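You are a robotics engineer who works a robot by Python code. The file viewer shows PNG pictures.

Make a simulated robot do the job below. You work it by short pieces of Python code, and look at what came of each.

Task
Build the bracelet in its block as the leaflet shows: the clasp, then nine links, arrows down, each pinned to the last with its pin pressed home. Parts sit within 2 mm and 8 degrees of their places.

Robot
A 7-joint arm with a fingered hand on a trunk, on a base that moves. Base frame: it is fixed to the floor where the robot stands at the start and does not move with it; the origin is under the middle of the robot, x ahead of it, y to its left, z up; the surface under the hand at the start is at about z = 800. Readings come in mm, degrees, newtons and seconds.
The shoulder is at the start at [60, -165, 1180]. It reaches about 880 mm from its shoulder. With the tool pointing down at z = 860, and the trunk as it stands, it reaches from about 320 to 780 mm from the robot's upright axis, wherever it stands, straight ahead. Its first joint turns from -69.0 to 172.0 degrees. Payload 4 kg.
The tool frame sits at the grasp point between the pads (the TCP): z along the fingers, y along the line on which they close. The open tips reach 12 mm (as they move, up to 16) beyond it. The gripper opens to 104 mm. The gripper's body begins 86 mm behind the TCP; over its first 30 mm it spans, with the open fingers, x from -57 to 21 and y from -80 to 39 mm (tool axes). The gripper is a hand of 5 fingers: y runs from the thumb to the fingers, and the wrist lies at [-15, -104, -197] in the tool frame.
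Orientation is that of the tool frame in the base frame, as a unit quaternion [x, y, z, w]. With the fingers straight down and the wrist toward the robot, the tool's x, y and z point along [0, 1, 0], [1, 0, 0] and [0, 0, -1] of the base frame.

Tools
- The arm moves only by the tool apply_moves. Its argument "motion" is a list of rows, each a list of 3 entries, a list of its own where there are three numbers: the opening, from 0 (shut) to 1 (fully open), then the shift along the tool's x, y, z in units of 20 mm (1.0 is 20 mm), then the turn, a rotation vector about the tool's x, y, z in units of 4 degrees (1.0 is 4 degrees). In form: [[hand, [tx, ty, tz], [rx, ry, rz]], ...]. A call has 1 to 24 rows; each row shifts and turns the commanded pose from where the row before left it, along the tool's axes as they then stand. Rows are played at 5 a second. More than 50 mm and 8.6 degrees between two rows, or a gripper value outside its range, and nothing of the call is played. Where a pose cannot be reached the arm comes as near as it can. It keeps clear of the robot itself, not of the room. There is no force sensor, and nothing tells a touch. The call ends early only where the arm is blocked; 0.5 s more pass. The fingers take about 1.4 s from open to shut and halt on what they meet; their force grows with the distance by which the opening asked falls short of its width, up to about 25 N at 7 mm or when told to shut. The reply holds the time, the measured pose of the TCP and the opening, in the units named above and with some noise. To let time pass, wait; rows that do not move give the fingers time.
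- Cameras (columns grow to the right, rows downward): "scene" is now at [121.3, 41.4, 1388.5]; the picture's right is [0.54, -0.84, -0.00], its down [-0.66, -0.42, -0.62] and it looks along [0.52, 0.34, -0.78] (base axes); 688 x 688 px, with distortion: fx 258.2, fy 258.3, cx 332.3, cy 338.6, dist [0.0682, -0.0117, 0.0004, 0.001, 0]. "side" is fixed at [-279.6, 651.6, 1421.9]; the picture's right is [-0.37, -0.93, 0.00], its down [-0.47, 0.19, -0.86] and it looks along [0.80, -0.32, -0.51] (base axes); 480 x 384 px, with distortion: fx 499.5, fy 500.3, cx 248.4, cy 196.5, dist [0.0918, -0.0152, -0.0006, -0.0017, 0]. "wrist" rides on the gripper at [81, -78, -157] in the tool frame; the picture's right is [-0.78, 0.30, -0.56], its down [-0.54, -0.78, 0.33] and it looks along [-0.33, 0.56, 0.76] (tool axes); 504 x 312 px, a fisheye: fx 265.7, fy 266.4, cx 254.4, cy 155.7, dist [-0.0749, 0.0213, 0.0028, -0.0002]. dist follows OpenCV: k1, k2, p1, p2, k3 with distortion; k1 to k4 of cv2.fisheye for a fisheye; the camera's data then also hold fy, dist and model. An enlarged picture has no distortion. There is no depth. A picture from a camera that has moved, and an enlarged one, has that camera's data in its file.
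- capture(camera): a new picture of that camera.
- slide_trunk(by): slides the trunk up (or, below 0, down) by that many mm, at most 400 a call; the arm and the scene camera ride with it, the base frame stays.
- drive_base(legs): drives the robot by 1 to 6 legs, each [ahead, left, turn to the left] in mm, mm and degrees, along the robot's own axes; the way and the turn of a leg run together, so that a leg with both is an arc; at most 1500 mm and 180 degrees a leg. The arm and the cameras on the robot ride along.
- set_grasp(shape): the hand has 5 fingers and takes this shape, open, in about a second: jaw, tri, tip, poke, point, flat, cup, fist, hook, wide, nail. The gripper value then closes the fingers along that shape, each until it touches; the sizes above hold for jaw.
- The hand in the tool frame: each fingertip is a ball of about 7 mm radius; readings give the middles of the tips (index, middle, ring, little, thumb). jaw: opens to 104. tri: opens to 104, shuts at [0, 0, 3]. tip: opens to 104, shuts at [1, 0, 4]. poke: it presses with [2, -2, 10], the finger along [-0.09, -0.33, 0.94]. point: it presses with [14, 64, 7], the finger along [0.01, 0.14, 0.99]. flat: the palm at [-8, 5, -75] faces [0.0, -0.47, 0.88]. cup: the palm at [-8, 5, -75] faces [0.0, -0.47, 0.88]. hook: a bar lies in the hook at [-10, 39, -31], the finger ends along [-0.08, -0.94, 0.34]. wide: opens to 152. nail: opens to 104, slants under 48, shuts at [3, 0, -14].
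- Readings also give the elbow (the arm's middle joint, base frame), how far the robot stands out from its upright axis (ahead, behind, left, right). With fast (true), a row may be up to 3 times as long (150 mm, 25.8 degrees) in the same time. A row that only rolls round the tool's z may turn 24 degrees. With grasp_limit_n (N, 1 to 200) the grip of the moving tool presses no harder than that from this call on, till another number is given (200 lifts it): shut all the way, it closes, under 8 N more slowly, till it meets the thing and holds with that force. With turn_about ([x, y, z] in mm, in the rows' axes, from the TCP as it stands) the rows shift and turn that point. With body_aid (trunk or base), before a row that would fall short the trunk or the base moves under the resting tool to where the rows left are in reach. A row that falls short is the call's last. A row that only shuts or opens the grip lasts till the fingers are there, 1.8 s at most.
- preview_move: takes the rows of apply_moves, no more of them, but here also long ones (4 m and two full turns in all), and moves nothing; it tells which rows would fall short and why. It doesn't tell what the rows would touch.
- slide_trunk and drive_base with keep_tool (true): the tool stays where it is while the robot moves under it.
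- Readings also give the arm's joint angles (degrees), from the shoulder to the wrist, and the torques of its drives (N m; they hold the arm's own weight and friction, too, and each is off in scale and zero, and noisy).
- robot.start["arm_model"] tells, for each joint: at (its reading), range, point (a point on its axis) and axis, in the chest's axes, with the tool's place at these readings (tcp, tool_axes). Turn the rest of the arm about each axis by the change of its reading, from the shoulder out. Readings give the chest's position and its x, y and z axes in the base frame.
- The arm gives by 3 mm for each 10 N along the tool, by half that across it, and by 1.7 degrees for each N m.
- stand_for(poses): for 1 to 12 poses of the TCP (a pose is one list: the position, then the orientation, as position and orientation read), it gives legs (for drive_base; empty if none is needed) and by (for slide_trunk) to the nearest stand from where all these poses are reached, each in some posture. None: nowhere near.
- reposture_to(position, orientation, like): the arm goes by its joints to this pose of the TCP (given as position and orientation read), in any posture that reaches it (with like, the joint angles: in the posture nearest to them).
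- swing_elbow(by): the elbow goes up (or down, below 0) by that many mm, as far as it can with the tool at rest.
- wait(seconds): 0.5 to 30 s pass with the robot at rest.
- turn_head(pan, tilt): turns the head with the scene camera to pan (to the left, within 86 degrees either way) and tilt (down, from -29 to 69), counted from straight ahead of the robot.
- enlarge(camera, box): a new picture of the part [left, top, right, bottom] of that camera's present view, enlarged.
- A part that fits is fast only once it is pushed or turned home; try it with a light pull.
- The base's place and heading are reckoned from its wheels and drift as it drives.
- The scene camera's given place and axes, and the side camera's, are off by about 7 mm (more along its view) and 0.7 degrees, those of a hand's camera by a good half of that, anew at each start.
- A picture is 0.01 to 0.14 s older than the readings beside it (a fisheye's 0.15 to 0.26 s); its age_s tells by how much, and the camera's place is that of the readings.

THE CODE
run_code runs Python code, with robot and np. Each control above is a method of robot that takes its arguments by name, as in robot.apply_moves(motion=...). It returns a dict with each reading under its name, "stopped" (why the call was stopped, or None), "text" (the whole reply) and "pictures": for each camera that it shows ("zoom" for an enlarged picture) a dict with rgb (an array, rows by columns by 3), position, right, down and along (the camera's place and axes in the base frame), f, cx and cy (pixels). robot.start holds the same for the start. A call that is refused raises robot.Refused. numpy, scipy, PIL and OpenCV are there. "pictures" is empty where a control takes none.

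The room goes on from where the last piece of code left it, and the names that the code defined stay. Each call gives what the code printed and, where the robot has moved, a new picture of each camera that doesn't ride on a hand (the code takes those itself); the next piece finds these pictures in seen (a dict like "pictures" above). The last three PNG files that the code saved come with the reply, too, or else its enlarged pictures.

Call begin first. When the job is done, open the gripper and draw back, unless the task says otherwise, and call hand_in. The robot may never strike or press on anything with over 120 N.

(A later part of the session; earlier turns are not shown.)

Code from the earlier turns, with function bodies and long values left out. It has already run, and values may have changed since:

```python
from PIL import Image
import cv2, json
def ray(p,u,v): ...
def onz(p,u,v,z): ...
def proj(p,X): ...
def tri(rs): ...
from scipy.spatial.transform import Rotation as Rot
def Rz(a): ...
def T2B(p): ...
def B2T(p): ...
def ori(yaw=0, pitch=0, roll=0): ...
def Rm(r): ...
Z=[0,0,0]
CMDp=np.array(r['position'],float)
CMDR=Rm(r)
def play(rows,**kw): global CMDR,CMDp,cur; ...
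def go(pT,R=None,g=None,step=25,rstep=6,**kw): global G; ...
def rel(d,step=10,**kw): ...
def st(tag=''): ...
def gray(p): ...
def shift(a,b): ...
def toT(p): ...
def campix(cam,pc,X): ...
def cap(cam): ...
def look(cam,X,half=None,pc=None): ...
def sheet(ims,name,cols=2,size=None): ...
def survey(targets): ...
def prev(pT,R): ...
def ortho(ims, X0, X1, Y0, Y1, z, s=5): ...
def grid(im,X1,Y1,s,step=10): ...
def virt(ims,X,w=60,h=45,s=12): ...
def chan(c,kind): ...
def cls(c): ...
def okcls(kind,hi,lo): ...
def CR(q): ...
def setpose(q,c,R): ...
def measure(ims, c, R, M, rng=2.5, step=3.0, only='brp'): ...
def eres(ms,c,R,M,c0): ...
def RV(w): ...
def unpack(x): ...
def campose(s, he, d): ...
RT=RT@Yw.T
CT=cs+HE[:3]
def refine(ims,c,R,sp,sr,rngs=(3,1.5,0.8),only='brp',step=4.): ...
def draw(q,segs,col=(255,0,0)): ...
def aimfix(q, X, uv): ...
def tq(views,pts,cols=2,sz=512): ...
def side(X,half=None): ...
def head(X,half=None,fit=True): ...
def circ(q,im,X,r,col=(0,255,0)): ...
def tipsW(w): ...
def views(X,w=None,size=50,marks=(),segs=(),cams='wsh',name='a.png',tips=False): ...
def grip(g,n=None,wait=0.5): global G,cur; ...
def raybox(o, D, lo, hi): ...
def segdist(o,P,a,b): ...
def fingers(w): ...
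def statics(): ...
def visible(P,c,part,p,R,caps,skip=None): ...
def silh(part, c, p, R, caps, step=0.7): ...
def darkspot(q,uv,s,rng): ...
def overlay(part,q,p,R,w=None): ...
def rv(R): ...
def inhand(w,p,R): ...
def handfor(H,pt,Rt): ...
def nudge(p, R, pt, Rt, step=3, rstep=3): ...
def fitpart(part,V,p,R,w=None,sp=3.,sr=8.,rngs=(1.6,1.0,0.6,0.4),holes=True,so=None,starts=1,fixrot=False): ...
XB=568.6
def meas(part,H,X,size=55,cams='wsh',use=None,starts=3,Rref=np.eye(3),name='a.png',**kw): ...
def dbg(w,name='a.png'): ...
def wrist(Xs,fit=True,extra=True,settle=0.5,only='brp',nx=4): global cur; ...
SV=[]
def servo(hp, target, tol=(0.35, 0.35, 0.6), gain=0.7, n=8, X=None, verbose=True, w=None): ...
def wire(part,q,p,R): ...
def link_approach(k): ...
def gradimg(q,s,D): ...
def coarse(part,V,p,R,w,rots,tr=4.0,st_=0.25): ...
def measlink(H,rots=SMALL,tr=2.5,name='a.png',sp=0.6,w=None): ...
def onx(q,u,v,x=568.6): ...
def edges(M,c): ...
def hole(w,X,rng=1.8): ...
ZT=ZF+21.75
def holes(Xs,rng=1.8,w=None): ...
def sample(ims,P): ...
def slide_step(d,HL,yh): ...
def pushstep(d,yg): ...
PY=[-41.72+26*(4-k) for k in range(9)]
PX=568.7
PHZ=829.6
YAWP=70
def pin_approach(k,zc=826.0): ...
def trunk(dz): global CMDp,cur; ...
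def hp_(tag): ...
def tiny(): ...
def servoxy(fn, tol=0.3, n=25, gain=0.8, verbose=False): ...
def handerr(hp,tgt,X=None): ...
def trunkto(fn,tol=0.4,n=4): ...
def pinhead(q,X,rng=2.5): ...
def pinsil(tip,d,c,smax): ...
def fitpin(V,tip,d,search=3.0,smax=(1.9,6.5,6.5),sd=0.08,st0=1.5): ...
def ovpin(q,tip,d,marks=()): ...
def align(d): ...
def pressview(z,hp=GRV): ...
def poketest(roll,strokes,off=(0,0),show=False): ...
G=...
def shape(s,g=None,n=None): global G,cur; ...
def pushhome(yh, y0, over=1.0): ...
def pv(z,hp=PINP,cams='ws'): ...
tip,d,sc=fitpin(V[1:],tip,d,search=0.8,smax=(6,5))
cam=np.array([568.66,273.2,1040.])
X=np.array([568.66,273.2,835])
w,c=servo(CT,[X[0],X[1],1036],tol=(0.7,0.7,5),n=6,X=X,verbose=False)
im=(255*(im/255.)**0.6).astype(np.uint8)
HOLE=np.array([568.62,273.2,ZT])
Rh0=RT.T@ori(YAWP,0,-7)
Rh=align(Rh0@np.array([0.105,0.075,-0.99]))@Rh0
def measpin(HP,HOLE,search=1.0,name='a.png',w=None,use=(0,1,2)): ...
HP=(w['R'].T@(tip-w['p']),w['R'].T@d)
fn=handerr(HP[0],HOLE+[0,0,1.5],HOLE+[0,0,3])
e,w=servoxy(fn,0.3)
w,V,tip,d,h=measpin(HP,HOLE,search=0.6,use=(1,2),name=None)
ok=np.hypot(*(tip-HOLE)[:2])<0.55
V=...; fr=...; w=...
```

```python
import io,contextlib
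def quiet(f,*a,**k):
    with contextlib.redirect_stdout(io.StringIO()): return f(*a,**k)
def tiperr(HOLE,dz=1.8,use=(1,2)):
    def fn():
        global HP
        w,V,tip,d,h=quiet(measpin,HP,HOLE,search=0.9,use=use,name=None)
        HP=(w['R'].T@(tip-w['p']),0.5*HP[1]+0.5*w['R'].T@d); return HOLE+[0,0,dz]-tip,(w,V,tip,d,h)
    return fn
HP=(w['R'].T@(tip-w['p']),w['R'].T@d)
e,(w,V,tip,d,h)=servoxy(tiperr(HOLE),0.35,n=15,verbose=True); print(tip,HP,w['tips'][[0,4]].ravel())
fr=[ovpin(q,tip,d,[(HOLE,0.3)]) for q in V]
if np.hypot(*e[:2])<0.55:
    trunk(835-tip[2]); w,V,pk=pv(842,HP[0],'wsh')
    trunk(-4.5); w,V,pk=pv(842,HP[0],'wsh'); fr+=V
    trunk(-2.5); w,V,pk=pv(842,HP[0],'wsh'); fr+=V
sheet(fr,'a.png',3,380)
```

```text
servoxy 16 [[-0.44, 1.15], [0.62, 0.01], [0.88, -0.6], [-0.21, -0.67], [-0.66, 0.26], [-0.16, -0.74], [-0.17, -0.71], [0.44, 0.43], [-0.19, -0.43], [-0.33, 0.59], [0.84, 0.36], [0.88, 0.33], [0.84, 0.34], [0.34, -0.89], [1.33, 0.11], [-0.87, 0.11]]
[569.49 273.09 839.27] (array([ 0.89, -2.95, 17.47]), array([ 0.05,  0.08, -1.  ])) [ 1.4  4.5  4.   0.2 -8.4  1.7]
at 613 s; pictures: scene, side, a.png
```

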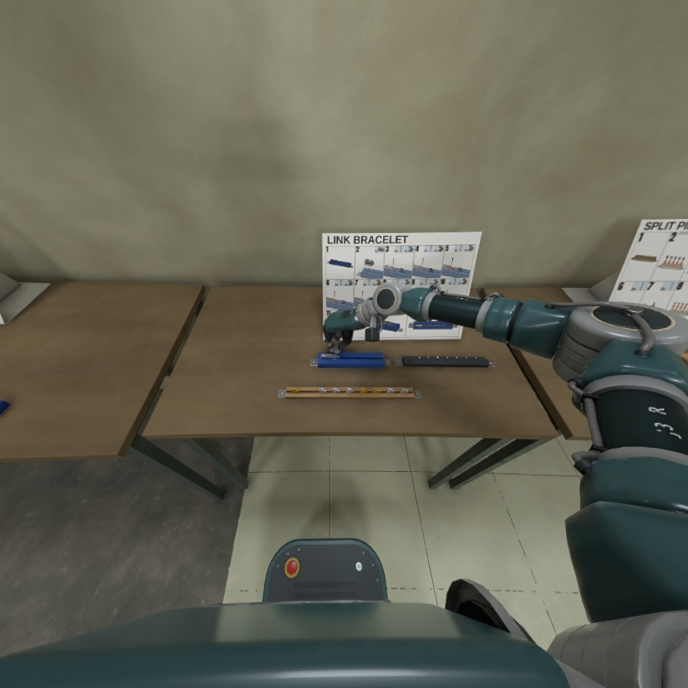

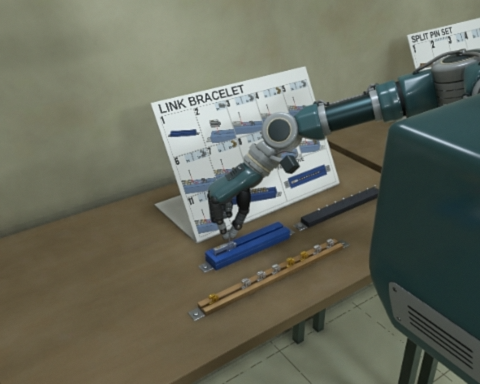

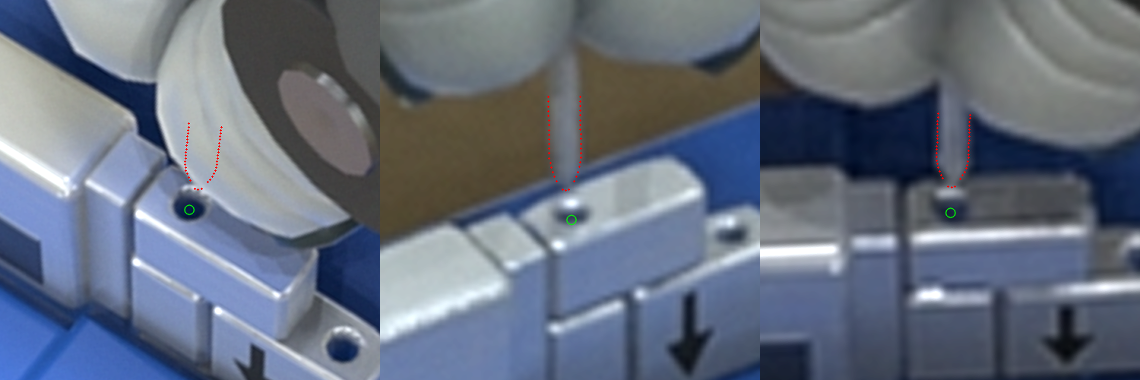

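```python
WC=np.array([-15,-104,-197.])
def fine(d,hp=None):
    # shift the fingertips by d (x,y) through a tiny turn about the wrist centre
    hp=np.array([0,0,15.]) if hp is None else hp
    Rh=RT.T@CMDR; c=B2T(CMDp)+Rh@WC; r=Rh@(hp-WC)
    S=-np.array([[0,-r[2],r[1]],[r[2],0,-r[0]],[-r[1],r[0],0]])
    om=np.linalg.pinv(S[:2])@np.array(d[:2]); dR=Rot.from_rotvec(om).as_matrix()
    return go(c-dR@Rh@WC,RT@dR@Rh,step=5)
trunk(2)
fn=handerr(HP[0],HOLE+[0,0,4],HOLE+[0,0,3]); e,w=fn(); print(e)
for d in [(-.3,0),(-.3,0),(-.3,0),(0,.3),(0,.3),(0,-.3),(0,-.3),(.3,0),(.3,0),(.3,0)]:
    fine(d); e2,w=fn(); print(d,e-e2); e=e2
tiny()
```

```text
[-1.09  0.05  0.27]
(-0.3, 0) [0.02 0.02 0.22]
(-0.3, 0) [-0.78 -0.97  0.28]
(-0.3, 0) [-0.04  0.11 -0.01]
(0, 0.3) [0.09 1.01 0.61]
(0, 0.3) [-0.02 -0.08 -0.03]
(0, -0.3) [ 0.  0. -0.]
(0, -0.3) [-0.87 -0.89 -0.75]
(0.3, 0) [1.05 0.93 0.58]
(0.3, 0) [ 0.04 -0.1  -0.04]
(0.3, 0) [ 0.08  0.03 -0.52]
at 623 s; pictures: scene, side, a.png
```

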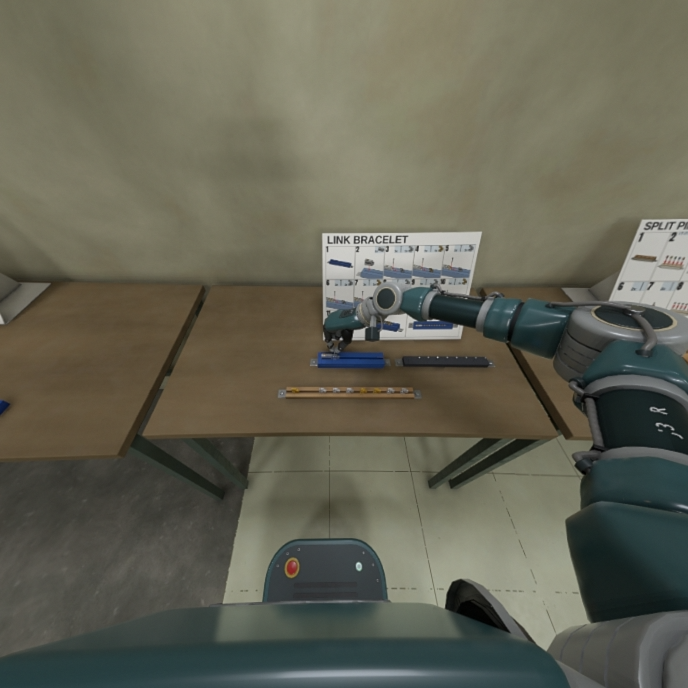

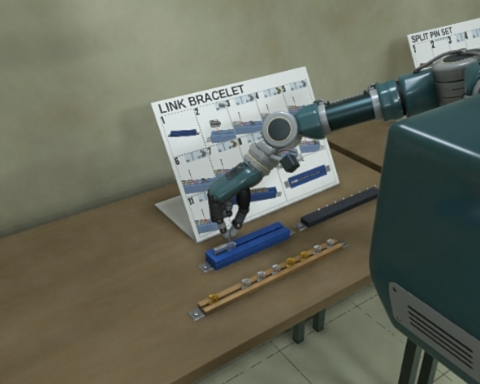

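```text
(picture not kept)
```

```python
for s in SV[-28:]:
    print(s[0],s[1],'base',T2B(s[0]), rv(s[3]@s[4].T))
tiny()
```

```text
[569.71 274.09 859.26] [571.73 274.09 862.93] base [484.85 405.72 859.26] [0.06 0.24 0.  ]
[569.79 273.85 859.26] [571.7  274.09 862.89] base [485.   405.5  859.26] [0.06 0.25 0.  ]
[569.9  273.6  859.26] [572.69 274.11 863.45] base [485.16 405.29 859.26] [0.06 0.24 0.01]
[569.46 273.34 859.26] [572.75 274.03 863.49] base [484.79 404.94 859.26] [0.06 0.24 0.  ]
[568.98 273.13 859.26] [571.9  274.04 862.7 ] base [484.39 404.61 859.26] [0.11 0.21 0.02]
[568.97 272.91 859.26] [572.   274.1  863.13] base [484.43 404.39 859.26] [0.11 0.21 0.02]
[568.9  272.65 859.26] [572.04 274.06 863.17] base [484.43 404.12 859.26] [0.1  0.2  0.02]
[568.81 272.41 859.26] [572.13 273.   862.64] base [484.4  403.87 859.26] [0.05 0.21 0.01]
[568.67 272.77 859.26] [571.32 272.96 863.14] base [484.18 404.18 859.26] [0.05 0.22 0.02]
[568.98 273.14 859.26] [571.49 274.17 863.5 ] base [484.38 404.62 859.26] [0.05 0.23 0.03]
[569.19 272.86 859.26] [571.56 274.08 863.01] base [484.66 404.4  859.26] [0.05 0.22 0.02]
[569.37 272.62 859.26] [572.7  273.31 863.36] base [484.89 404.21 859.26] [-0.03  0.25  0.01]
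[568.92 272.82 859.26] [571.74 273.1  862.85] base [484.4  404.3  859.26] [ 0.01  0.23 -0.01]
[569.   273.13 859.26] [571.78 273.18 862.26] base [484.4  404.61 859.26] [-0.    0.24  0.  ]
[569.06 273.4  859.26] [571.98 274.36 862.61] base [484.39 404.89 859.26] [0.02 0.26 0.04]
[569.   273.01 859.26] [572.06 273.26 863.01] base [484.44 404.5  859.26] [ 0.07  0.19 -0.01]
[568.9  273.22 859.26] [572.03 273.35 863.01] base [484.29 404.68 859.26] [0.07 0.19 0.  ]
[571.33 273.28 855.16] [572.91 273.74 858.52] base [486.63 405.33 855.16] [-0.03  0.22 -0.01]
[571.05 273.28 855.15] [572.93 273.75 858.75] base [486.36 405.26 855.15] [ 0.    0.15 -0.02]
[570.77 273.28 855.14] [572.15 272.77 859.02] base [486.08 405.19 855.14] [ 0.03  0.1  -0.06]
[570.48 273.28 855.13] [572.11 272.88 859.02] base [485.81 405.13 855.13] [ 0.03  0.04 -0.09]
[570.48 273.56 855.31] [572.2  273.9  859.62] base [485.74 405.39 855.31] [-0.1   0.07 -0.11]
[570.48 273.84 855.5 ] [572.18 273.82 859.59] base [485.67 405.66 855.5 ] [-0.18  0.07 -0.11]
[570.48 273.56 855.31] [572.19 273.83 859.59] base [485.74 405.39 855.31] [-0.1   0.07 -0.11]
[570.48 273.28 855.13] [571.31 272.94 858.83] base [485.81 405.12 855.13] [-0.02  0.07 -0.11]
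[570.77 273.28 855.14] [572.38 273.85 859.42] base [486.08 405.19 855.14] [ 0.02  0.16 -0.05]
[571.05 273.28 855.15] [572.41 273.75 859.38] base [486.36 405.26 855.15] [ 0.01  0.22 -0.02]
[571.33 273.28 855.16] [572.49 273.77 858.86] base [486.63 405.33 855.16] [0.01 0.26 0.02]
at 623 s; pictures: a.png
```

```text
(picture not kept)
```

```python
RS=np.random.RandomState(1)
def servoxy(fn,tol=0.3,n=25,gain=0.8,verbose=False,dither=1.0,hp=None):
    hist=[]; yaw=0.; hp=np.zeros(3) if hp is None else hp; mean=None
    for i in range(n+1):
        e,dat=fn(); hist.append(np.round(e[:2],2).tolist())
        if np.hypot(e[0],e[1])<tol*(1+max(0,i-8)*0.05) or i==n: break
        big=np.hypot(e[0],e[1])>1.2; g_=0.9 if big else 0.5
        ny=yaw if (big or not dither) else RS.choice([-1,1])*RS.uniform(0.3,1)*dither
        dR=Rz(ny-yaw); yaw=ny; Rh=RT.T@CMDR; c=B2T(CMDp)+Rh@hp
        go(c+[e[0]*g_,e[1]*g_,0]-dR@Rh@hp,RT@dR@Rh,step=5)
    print('  servoxy',len(hist),hist if verbose else hist[-1]); return e,dat
e,(w,V,tip,d,h)=servoxy(tiperr(HOLE),0.35,n=18,verbose=True,hp=HP[0]); print(tip,np.degrees(d),HP,w['tips'][[0,4]].ravel())
fr=[ovpin(q,tip,d,[(HOLE,0.3)]) for q in V]
if np.hypot(*e[:2])<0.55:
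    trunk(835-tip[2]); w,V,pk=pv(842,HP[0],'wsh')
    trunk(-4.5); w,V,pk=pv(842,HP[0],'wsh'); fr+=V
    trunk(-2.5); w,V,pk=pv(842,HP[0],'wsh'); fr+=V
sheet(fr,'a.png',3,380)
```

```text
servoxy 12 [[-0.53, -0.07], [-0.69, -0.08], [0.48, -0.64], [0.6, 0.19], [0.12, 0.87], [-0.32, 0.97], [-0.3, 0.97], [0.55, -0.33], [0.51, -0.48], [-0.7, -0.52], [0.23, 0.35], [0.23, 0.14]]
[568.39 273.06 841.06] [ 2.07  0.23 57.26] (array([ 1.11, -3.3 , 16.24]), array([ 0.07,  0.09, -0.99])) [ 1.3  3.6  4.7  0.  -8.1  2. ]
pk [568.51 273.05 835.64] h-c [0.65 0.1  2.76] tips [ 1.3  3.6  4.7  0.  -8.1  2. ] tq [15.78, 1.14, 7.59, 0.69]
pk [568.33 273.31 831.44] h-c [0.49 0.34 3.06] tips [ 1.3  3.6  4.7  0.  -8.1  2. ] tq [15.05, 1.03, 7.01, 0.42]
pk [568.55 273.26 830.85] h-c [0.7  0.3  4.97] tips [ 1.3  3.6  4.7  0.2 -6.5  2.7] tq [14.07, 0.77, 5.95, 0.21]
at 638 s; pictures: scene, side, a.png
```

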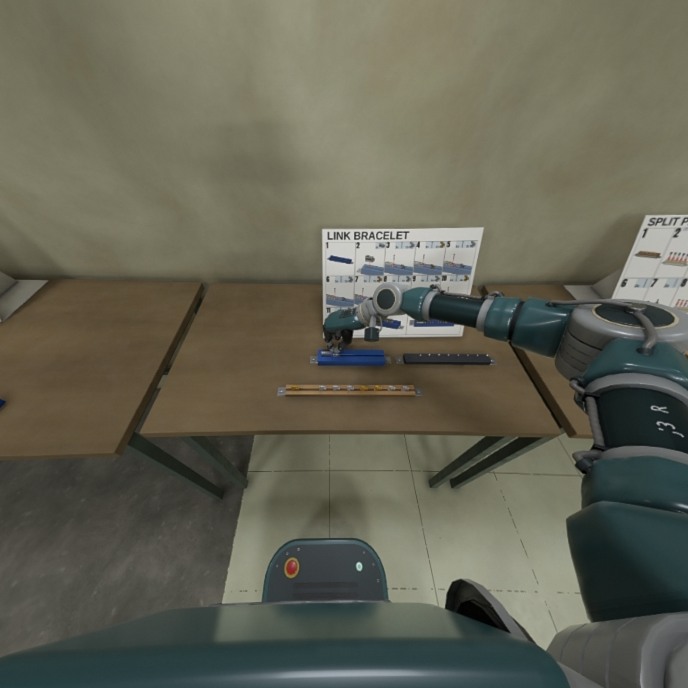

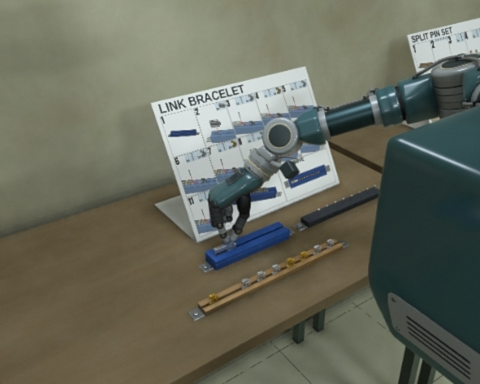

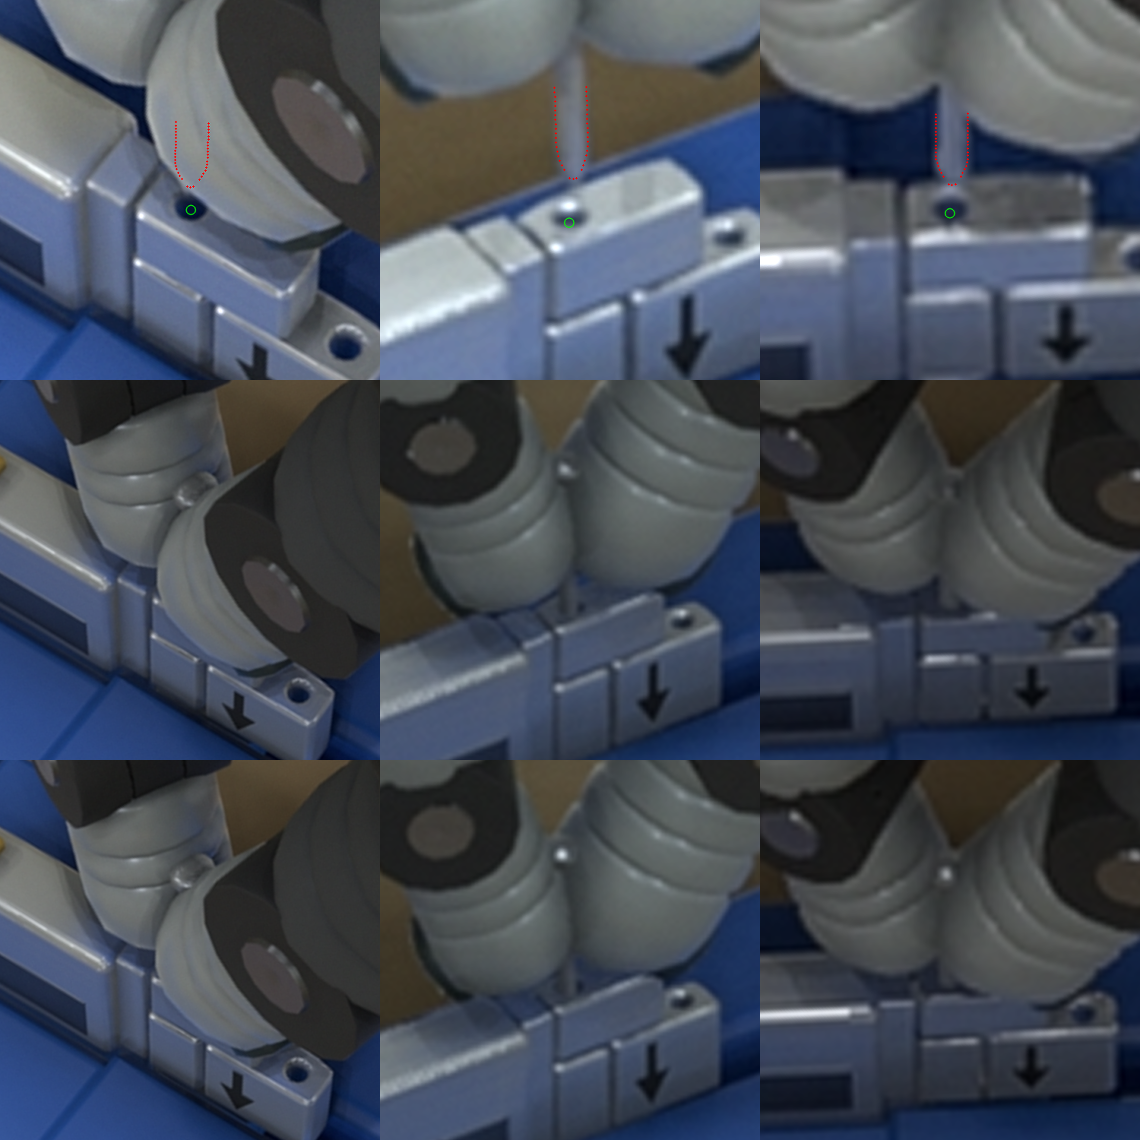

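```python
trunk(2.0); play([[0.03,Z,Z],[0.06,Z,Z],[0.1,Z,Z]]); grip(0.1); trunk(16)
def headpos(X,rng=3,name='a.png',size=30):
    w,V=views(np.array(X)+[0,0,-6],size=size,cams='wsh',name=None)
    hs=[pinhead(q,X,rng) for q in V]; P,e=tri([ray(q,*h[0]) for q,h in zip(V,hs)]); print('head',P,np.round(e,2),[round(float(h[1]),2) for h in hs])
    for q,h in zip(V,hs): cv2.circle(q['rgb'],tuple(int(v) for v in h[0]),int(2*500/size),(0,255,0),1)
    if name: sheet(V,name,3,380)
    return P,w,V
PHD,w,V=headpos(HOLE+[0,0,14])
```

```text
head [568.37 273.45 852.59] [0.14 0.15 0.13] [0.59, 0.63, 0.77]
at 643 s; pictures: scene, side, a.png
```

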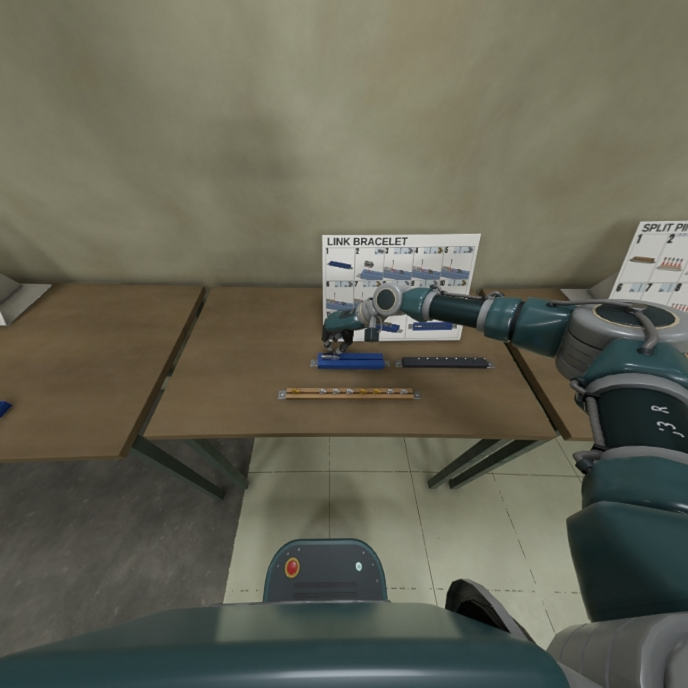

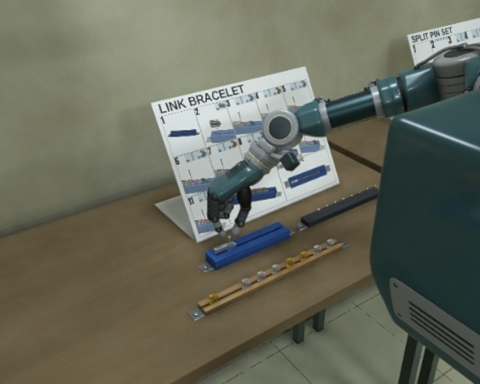

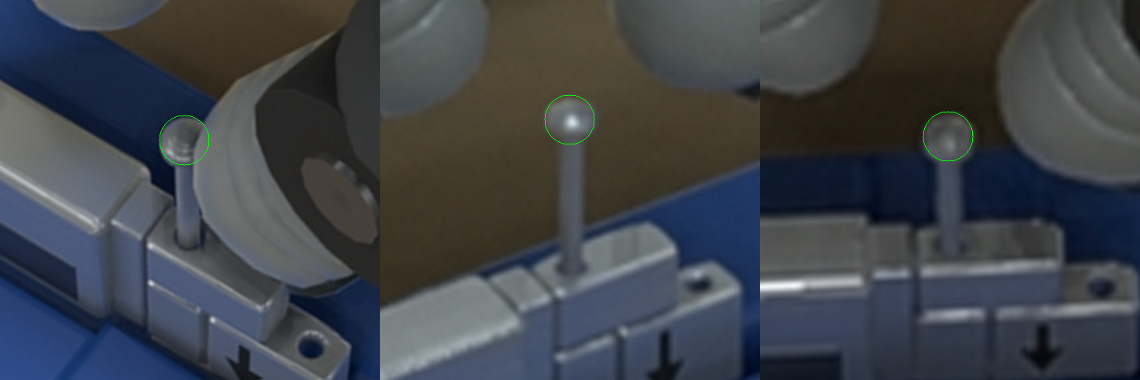

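```python
trunk(-15); go([500,250,960],ori(60),step=15)
shape('fist'); cur=robot.wait(seconds=1); print(cur['fingertips'])
for P,yaw,pit in (([420,300,1020],60,85),([420,300,1020],80,85),([420,300,1020],100,85),([420,300,1000],80,70)):
    print(P,yaw,pit,prev(P,ori(yaw,pit))[:200].split('\n')[0], B2T(ori(yaw,pit)[:,2]), np.array(P)+B2T(ori(yaw,pit)@WC))
print(CMDR.shape,G); tiny()
```

```text
[[6.4, -5.2, -57.7], [-9.0, -6.9, -57.5], [-25.2, -10.2, -61.6], [-36.7, -10.9, -66.9], [19.9, 18.8, -19.8]]
[420, 300, 1020] 60 85 every row is in reach [-0.86  0.5  -0.09] [ 539.09  111.15 1022.23]
[420, 300, 1020] 80 85 every row is in reach [-0.98  0.17 -0.09] [ 596.5   163.27 1022.23]
[420, 300, 1020] 100 85 every row is in reach [-0.98 -0.17 -0.09] [ 632.62  231.89 1022.23]
[420, 300, 1000] 80 70 every row is in reach [-0.93  0.16 -0.34] [ 589.3   164.54 1053.28]
(3, 3) 1.0
at 649 s; pictures: scene, side, a.png
```

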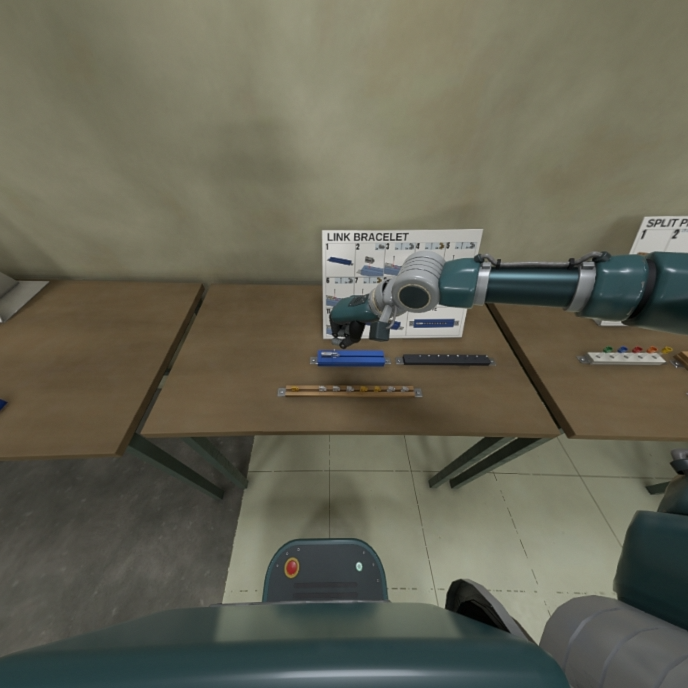

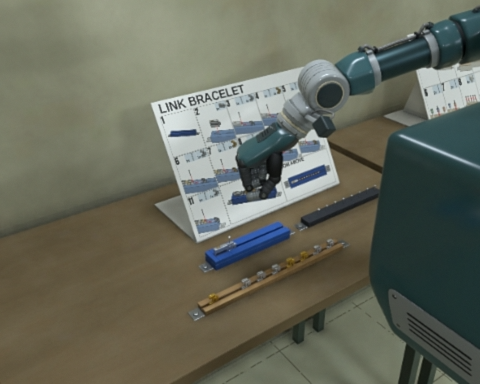

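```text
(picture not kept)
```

```python
go([450,280,1020],ori(60),step=20); go([400,300,1020],ori(60,85),step=15,rstep=6)
cur=robot.wait(seconds=1); Rt=RT.T@Rm(cur); pt=B2T(cur['position']); TH_=np.array(cur['fingertips'][4]); X=pt+Rt@TH_; print(TH_,X)
NV_=[virt([side(X)],X,50,50,10),virt([head(X,fit=False)],X,50,50,10)]; NP=[(pt,Rt)]*2
go([400,300,1020],ori(56,35),rstep=6)
cur=robot.wait(seconds=1); Rt=RT.T@Rm(cur); pt=B2T(cur['position']); X=pt+Rt@TH_; print(cur['fingertips'][4])
NV_+=[virt([side(X)],X,50,50,10),virt([head(X,fit=False)],X,50,50,10)]; NP+=[(pt,Rt)]*2
out=[]
for q,(pt,Rt) in zip(NV_,NP):
    X=pt+Rt@TH_; im=q['rgb']
    for k,c in enumerate([(255,0,0),(0,255,0),(0,0,255)]): im=draw(dict(q,rgb=im),[(X+Rt[:,k]*14,X+Rt[:,k]*22)],c)
    out.append(np.clip(im*1.4,0,255).astype(np.uint8))
sheet(out,'a.png',2)
```

```text
[ 20.   17.9 -19. ] [ 425.3   306.45 1043.64]
[20.0, 17.9, -19.0]
at 658 s; pictures: scene, side, a.png
```

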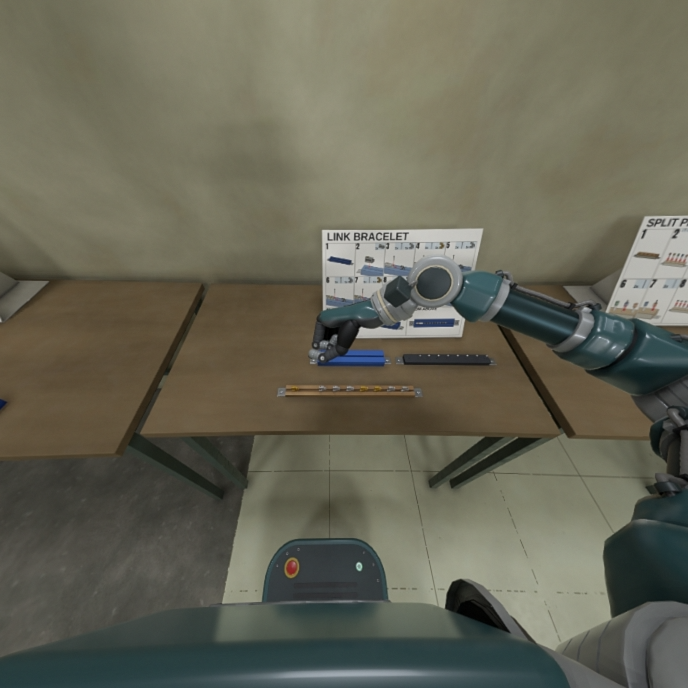

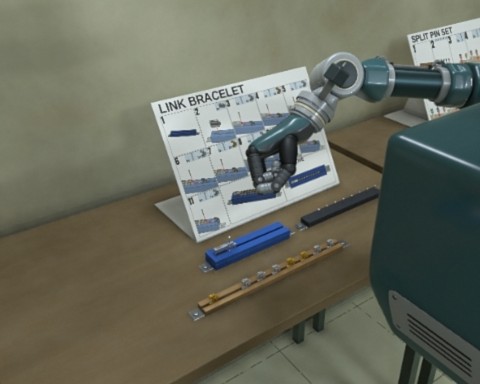

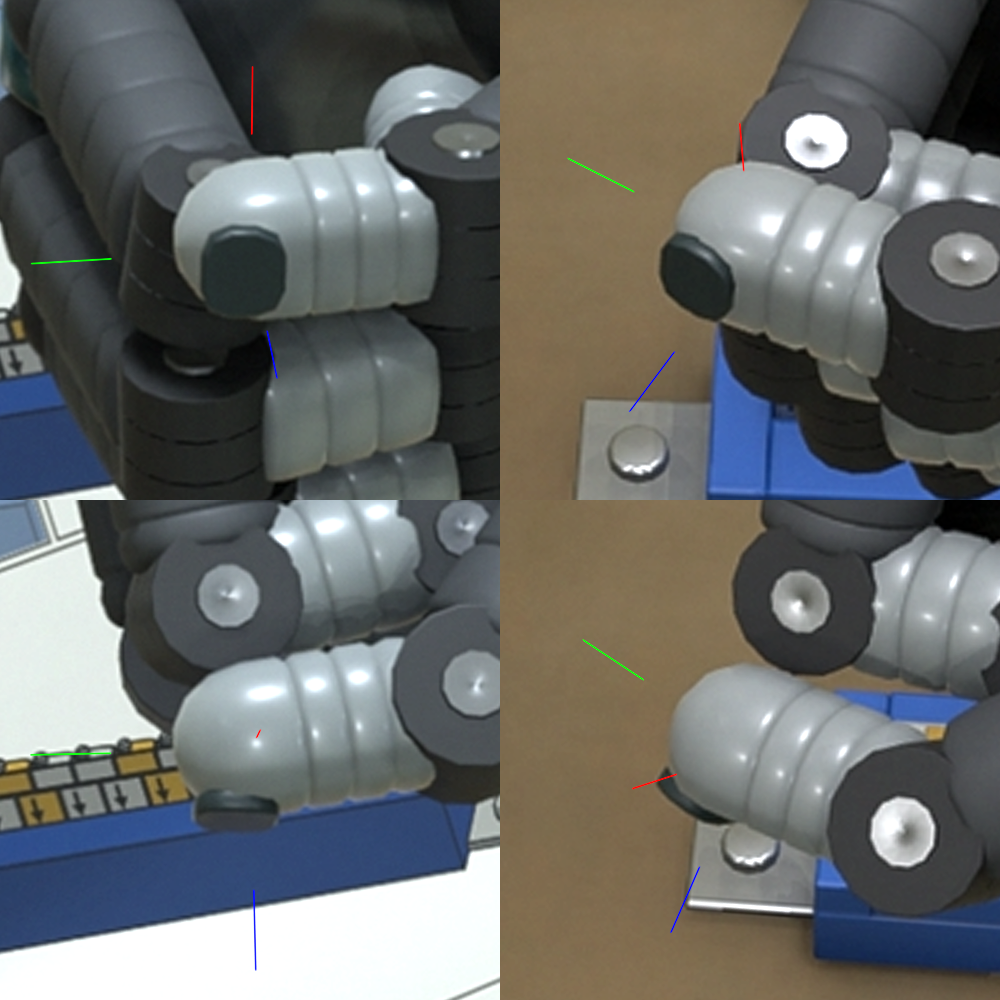

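```python
def tool_tri(pts):
    rs=[]
    for q,(pt,Rt),uv in zip(NV_,NP,pts):
        if uv is None: continue
        o,d=ray(q,*uv); rs.append((Rt.T@(o-pt),Rt.T@d))
    return tri(rs)
print('nail centre',tool_tri([(243,275),(193,281),(236,314),None]))
print('near edge',tool_tri([(243,236),(204,246),(236,300),None]))
print('far edge',tool_tri([(245,314),(186,313),(236,328),None]))
print('tip edge',tool_tri([(204,277),(163,268),(196,314),None]))
print('root edge',tool_tri([(283,273),(226,297),(276,313),None]))
go([450,230,1000],ori(56,0),step=15,rstep=6)
NAIL=np.array([22.3,19.2,-12.2]); NPIT=-16
PT=np.array([PX,PY[1],PHZ]); Rh=ori(55,NPIT)
go(PT+[0,0,60]-RT.T@Rh@NAIL,Rh,step=20,rstep=5); go(PT+[0,0,9]-RT.T@Rh@NAIL,step=8); st()
w,V=views(PT+[0,0,4],size=34,cams='wsh',name=None); Xn=w['p']+w['R']@NAIL; print(Xn)
def nailsegs(Xn,R):
    n=R@np.array([np.sin(np.radians(-NPIT)),0,np.cos(np.radians(-NPIT))]); a=R[:,1]; b=np.cross(a,n)
    c=[Xn+4.1*i*a+4.4*j*b for i,j in((1,1),(1,-1),(-1,-1),(-1,1))]; return [(c[i],c[(i+1)%4]) for i in range(4)]
sheet([draw(q,nailsegs(Xn,w['R'])) for q in V],'a.png',3,380)
```

```text
nail centre (array([ 21.9 ,  19.66, -12.17]), [0.24243282791102758, 0.4106755725701845, 0.3105674833385613])
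near edge (array([ 25.76,  19.55, -13.63]), [0.3384197758061027, 0.33595656229181564, 0.15113323395094408])
far edge (array([ 18.04,  19.63, -10.87]), [0.2821269354961422, 0.6624570554426189, 0.5386321487494304])
tip edge (array([ 21.63,  23.47, -12.27]), [0.20359270330624157, 0.37292606427950076, 0.2845708554888428])
root edge (array([ 21.93,  15.71, -12.18]), [0.30778503511162075, 0.4732442214532603, 0.3360988088033477])
 T [577.21   6.1  834.5 ] err [-0.79 -0.22  1.48] [-0.02 -0.01  0.17] w 0.0 tips [6.4, -5.2, -57.7] [20.0, 17.9, -19.0] elb [ 205. -177. 1131.]
[569.27  36.21 840.67]
at 666 s; pictures: scene, side, a.png
```

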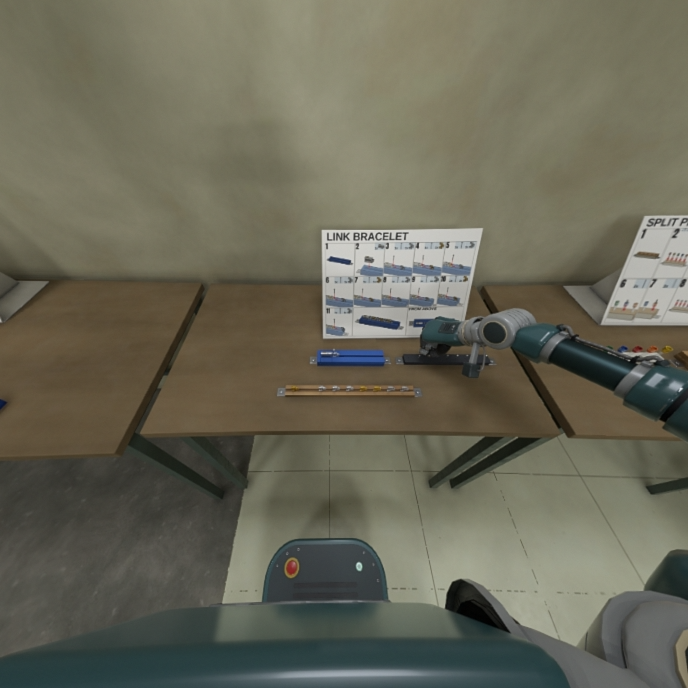

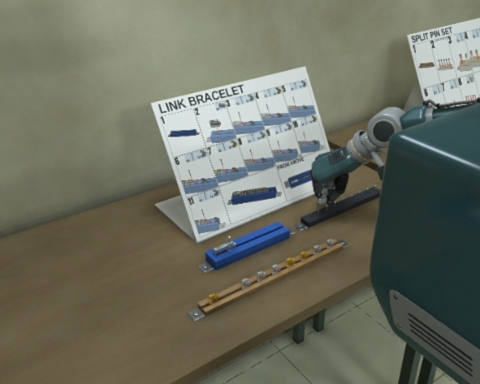

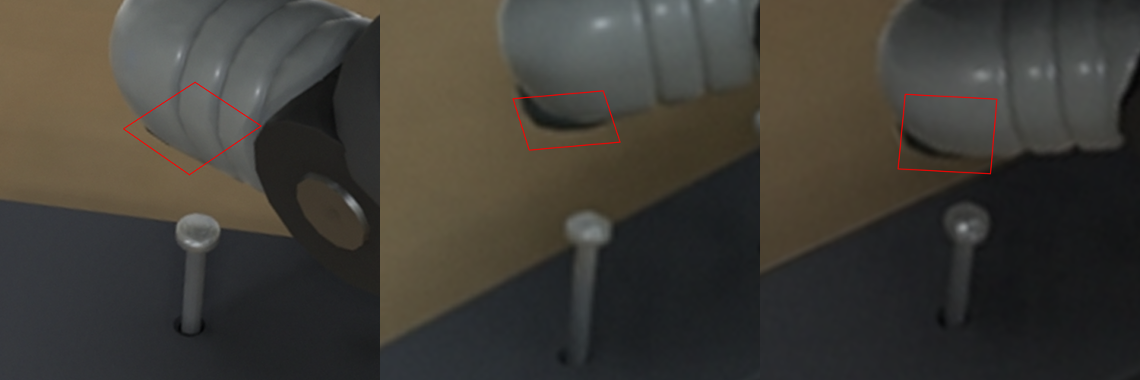

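```python
hs=[pinhead(q,PT) for q in V]; H2,_=tri([ray(q,*h[0]) for q,h in zip(V,hs)]); print(H2)
NAIL=np.array([21.3,19.7,-13.3]); NPIT=-19; Rh=ori(55,NPIT)
cp=B2T(CMDp)+RT.T@CMDR@NAIL; go(cp-RT.T@Rh@NAIL+[0,0,-6],Rh,step=3,rstep=2)
tgt=np.array([H2[0],H2[1],PHZ+3]); fn=handerr(NAIL,tgt,PT)
e,w=servoxy(fn,0.5,hp=NAIL); e,w=trunkto(fn,n=2); h0=w['p']-w['cmd']; q0=np.array(cur['joint torques']); tot=0; fr=[]
for s in (5,3,3):
    trunk(-s); tot+=s; w=wrist([PT]); print('stroke',tot,'nail',w['p']+w['R']@NAIL,'give',w['p']-w['cmd']-h0,'tip',w['tips'][4],'dq',np.array(cur['joint torques'])-q0)
    fr+=views(PT+[0,0,1],w=w,size=30,cams='wsh',name=None)[1]
trunk(tot+6)
sheet(fr,'a.png',3,330)
```

```text
[567.51  35.31 829.59]
  servoxy 2 [-0.05, 0.19]
stroke 5 nail [567.79  36.05 828.64] give [-0.09 -0.1   1.22] tip [ 18.5  18.8 -20.6] dq [-1.   -0.39 -0.91 -0.33 -0.03 -0.21 -0.06]
stroke 8 nail [567.85  36.54 828.15] give [-0.02  0.42  3.59] tip [ 19.1  18.9 -20.1] dq [-2.31 -0.76 -2.59 -0.39 -0.08 -0.71 -0.13]
stroke 11 nail [567.93  36.57 827.57] give [0.06 0.45 6.02] tip [ 19.4  18.9 -21. ] dq [-4.54 -0.95 -4.61 -0.66 -0.25 -1.16 -0.17]
at 674 s; pictures: scene, side, a.png
```

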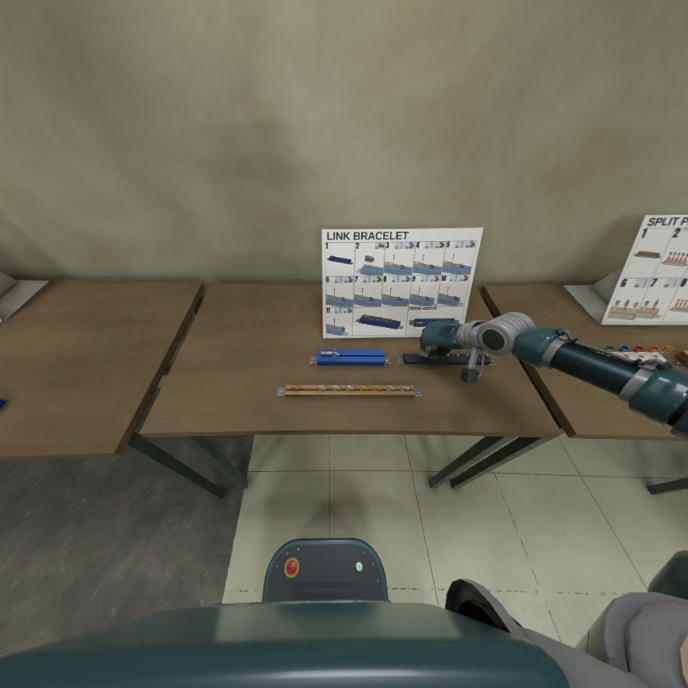

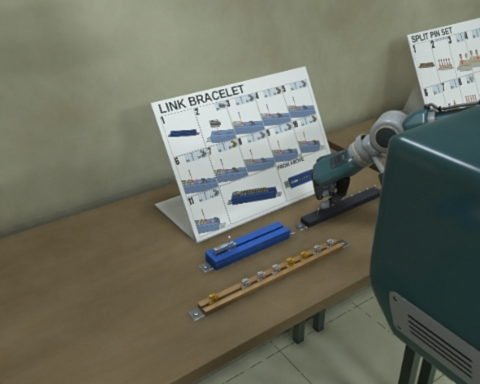

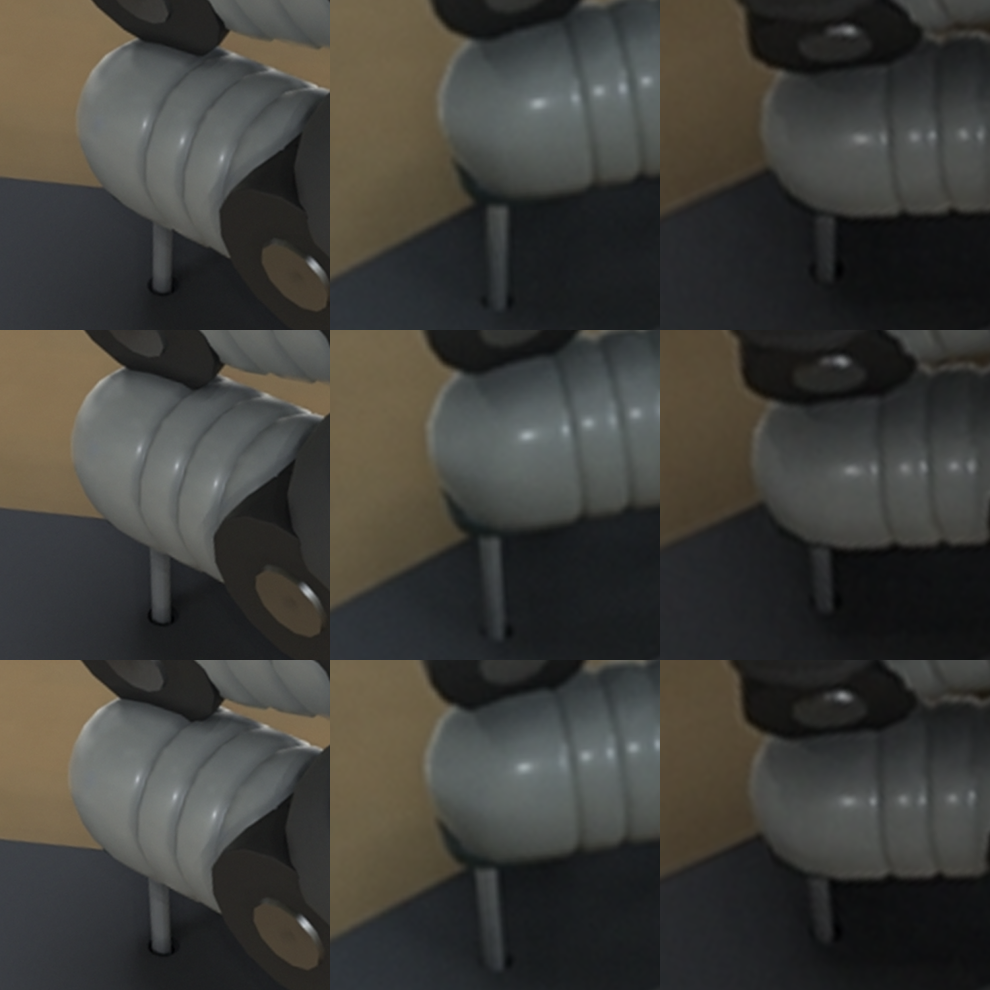

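```python
import inspect
print(st())
```

```text
T [574.42   5.26 832.1 ] err [-2.04 -0.88  2.14] [0.03 0.17 0.1 ] w 0.0 tips [6.4, -5.2, -57.7] [19.4, 16.3, -17.7] elb [ 203. -179. 1134.]
None
at 674 s; pictures: none, as the robot has not moved
```

```python
rel([0,0,45],step=12)
Rn=ori(55,NPIT); H1=np.array([568.37,273.45,852.6])
hp=H1+[0,0,28]-RT.T@Rn@NAIL
go(hp,Rn,step=25); go(hp+[0,0,-16],step=6)
P,w,V=headpos(H1,name=None); Xn=w['p']+w['R']@NAIL; print('nail',Xn,w['inf'],cur['trunk travel left (down, up)'])
w,V=views(H1+[0,0,-4],w=w,size=60,segs=nailsegs(Xn,w['R']),name=None); sheet(V,'a.png',3,420); st()
```

```text
head [568.57 273.42 852.37] [0.12 0.09 0.08] [0.41, 0.48, 0.54]
nail [568.93 273.02 867.11] {'n': 233, 'med': 0.3703156211585635, 'x': array([0.34, 0.15, 0.49, 0.08, 0.2 , 0.03]), 'cov': array([[ 0.05, -0.01,  0.03,  0.  ,  0.01,  0.  ],
       [-0.01,  0.12,  0.02, -0.02,  0.  , -0.02],
       [ 0.03,  0.02,  0.06, -0.01,  0.02, -0.  ],
       [ 0.  , -0.02, -0.01,  0.01, -0.  ,  0.  ],
       [ 0.01,  0.  ,  0.02, -0.  ,  0.01,  0.  ],
       [ 0.  , -0.02, -0.  ,  0.  ,  0.  ,  0.  ]]), 'ms': array([[   0.  ,    0.01,   -0.08, ...,   -1.  ,    0.05, 1125.  ],
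       [   0.  ,    0.03,   -0.09, ...,   -1.  ,    0.05, 1125.  ],
       [   0.  ,    0.04,   -0.09, ...,   -1.  ,    0.05, 1125.  ],
       ...,
       [  10.  ,    0.5 ,   -0.71, ...,   -0.47,    0.88,  702.3 ],
       [  10.  ,    0.7 ,   -0.7 , ...,   -0.47,    0.88,  702.3 ],
       [  10.  ,    0.9 ,   -0.69, ...,   -0.47,    0.88,  702.3 ]], shape=(233, 7)), 'dc': array([0.34, 0.15, 0.49])} [-693.0, 217.0]
 T [577.98 241.85 861.4 ] err [ 0.87 -1.43  2.44] [-0.14  0.11  0.17] w 0.0 tips [6.4, -5.2, -57.7] [20.1, 16.5, -19.5] elb [ 313.  -87. 1092.]
at 679 s; pictures: scene, side, a.png
```

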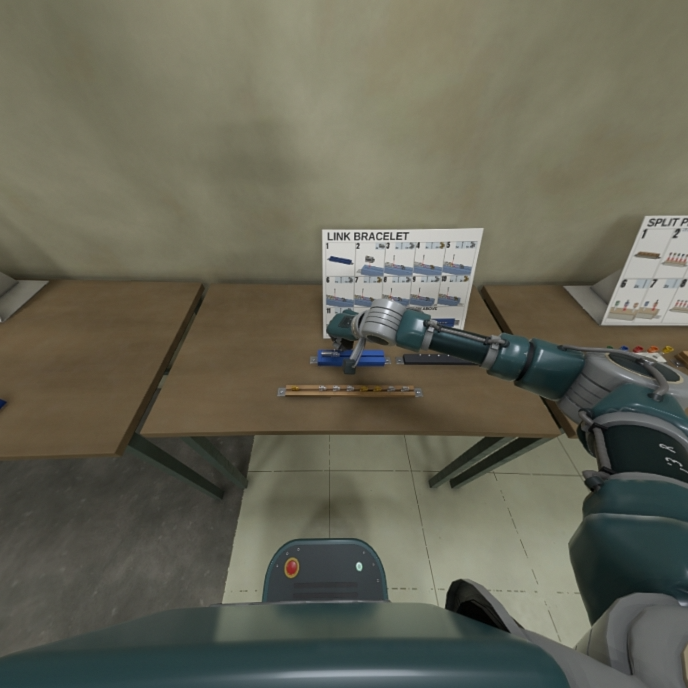

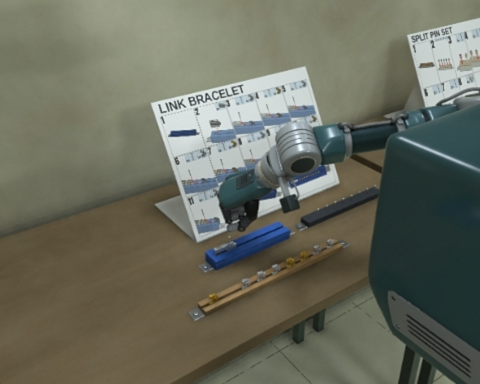

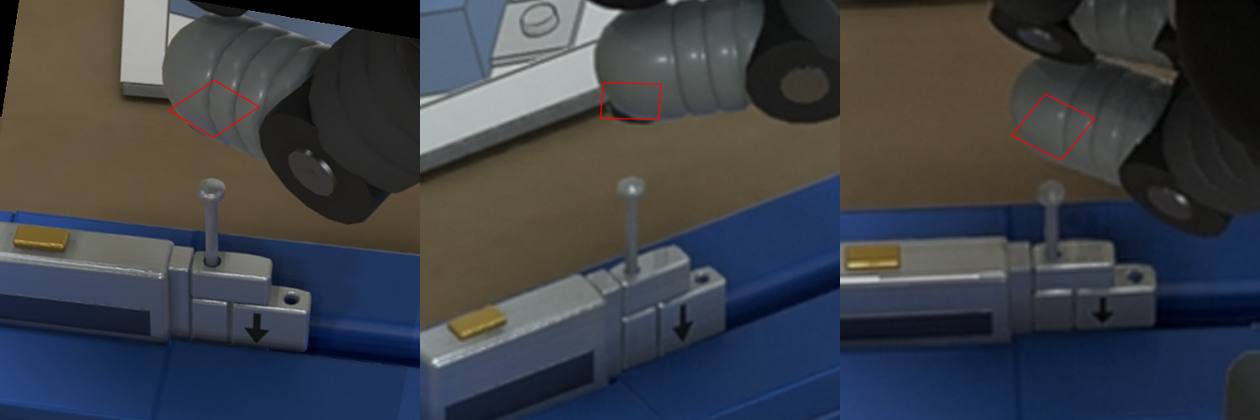

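```python
H1=P.copy()
rel([0,0,-10],step=4)
fn=handerr(NAIL,H1+[0,-0.4,4],H1+[0,0,-5]); e,w=servoxy(fn,0.5,10,hp=NAIL)
def nv(tag='',X=None,size=44,cams='ws'):
    X=np.array([XB,HOLE[1],840.]) if X is None else X
    w=wrist([X]); Xn=w['p']+w['R']@NAIL
    w,V=views(X,w=w,size=size,cams=cams,segs=nailsegs(Xn,w['R']),name=None)
    print(tag,'nail',Xn,'h-c',w['p']-w['cmd'],'thumb',w['tips'][4],'tq',cur['joint torques'][:4]); return w,V,Xn
w,V0,Xn=nv('start')
trunk(H1[2]-2-Xn[2]); w,V1,Xn=nv('touch')
trunk(-5); w,V2,Xn=nv('5')
sheet([V0[0],V1[0],V2[0],V0[1],V1[1],V2[1]],'a.png',3,400)
```

```text
servoxy 5 [0.15, 0.4]
start nail [568.38 272.66 857.61] h-c [ 0.15 -0.42  2.9 ] thumb [ 20.1  16.5 -19.5] tq [13.67, 2.61, 7.57, 2.4]
touch nail [568.25 272.87 851.8 ] h-c [ 0.05 -0.18  4.23] thumb [ 19.1  18.2 -20.5] tq [12.39, 3.22, 6.54, 1.94]
5 nail [568.33 272.92 849.07] h-c [ 0.13 -0.11  6.37] thumb [ 19.   18.7 -21. ] tq [10.82, 2.55, 5.06, 1.37]
at 688 s; pictures: scene, side, a.png
```

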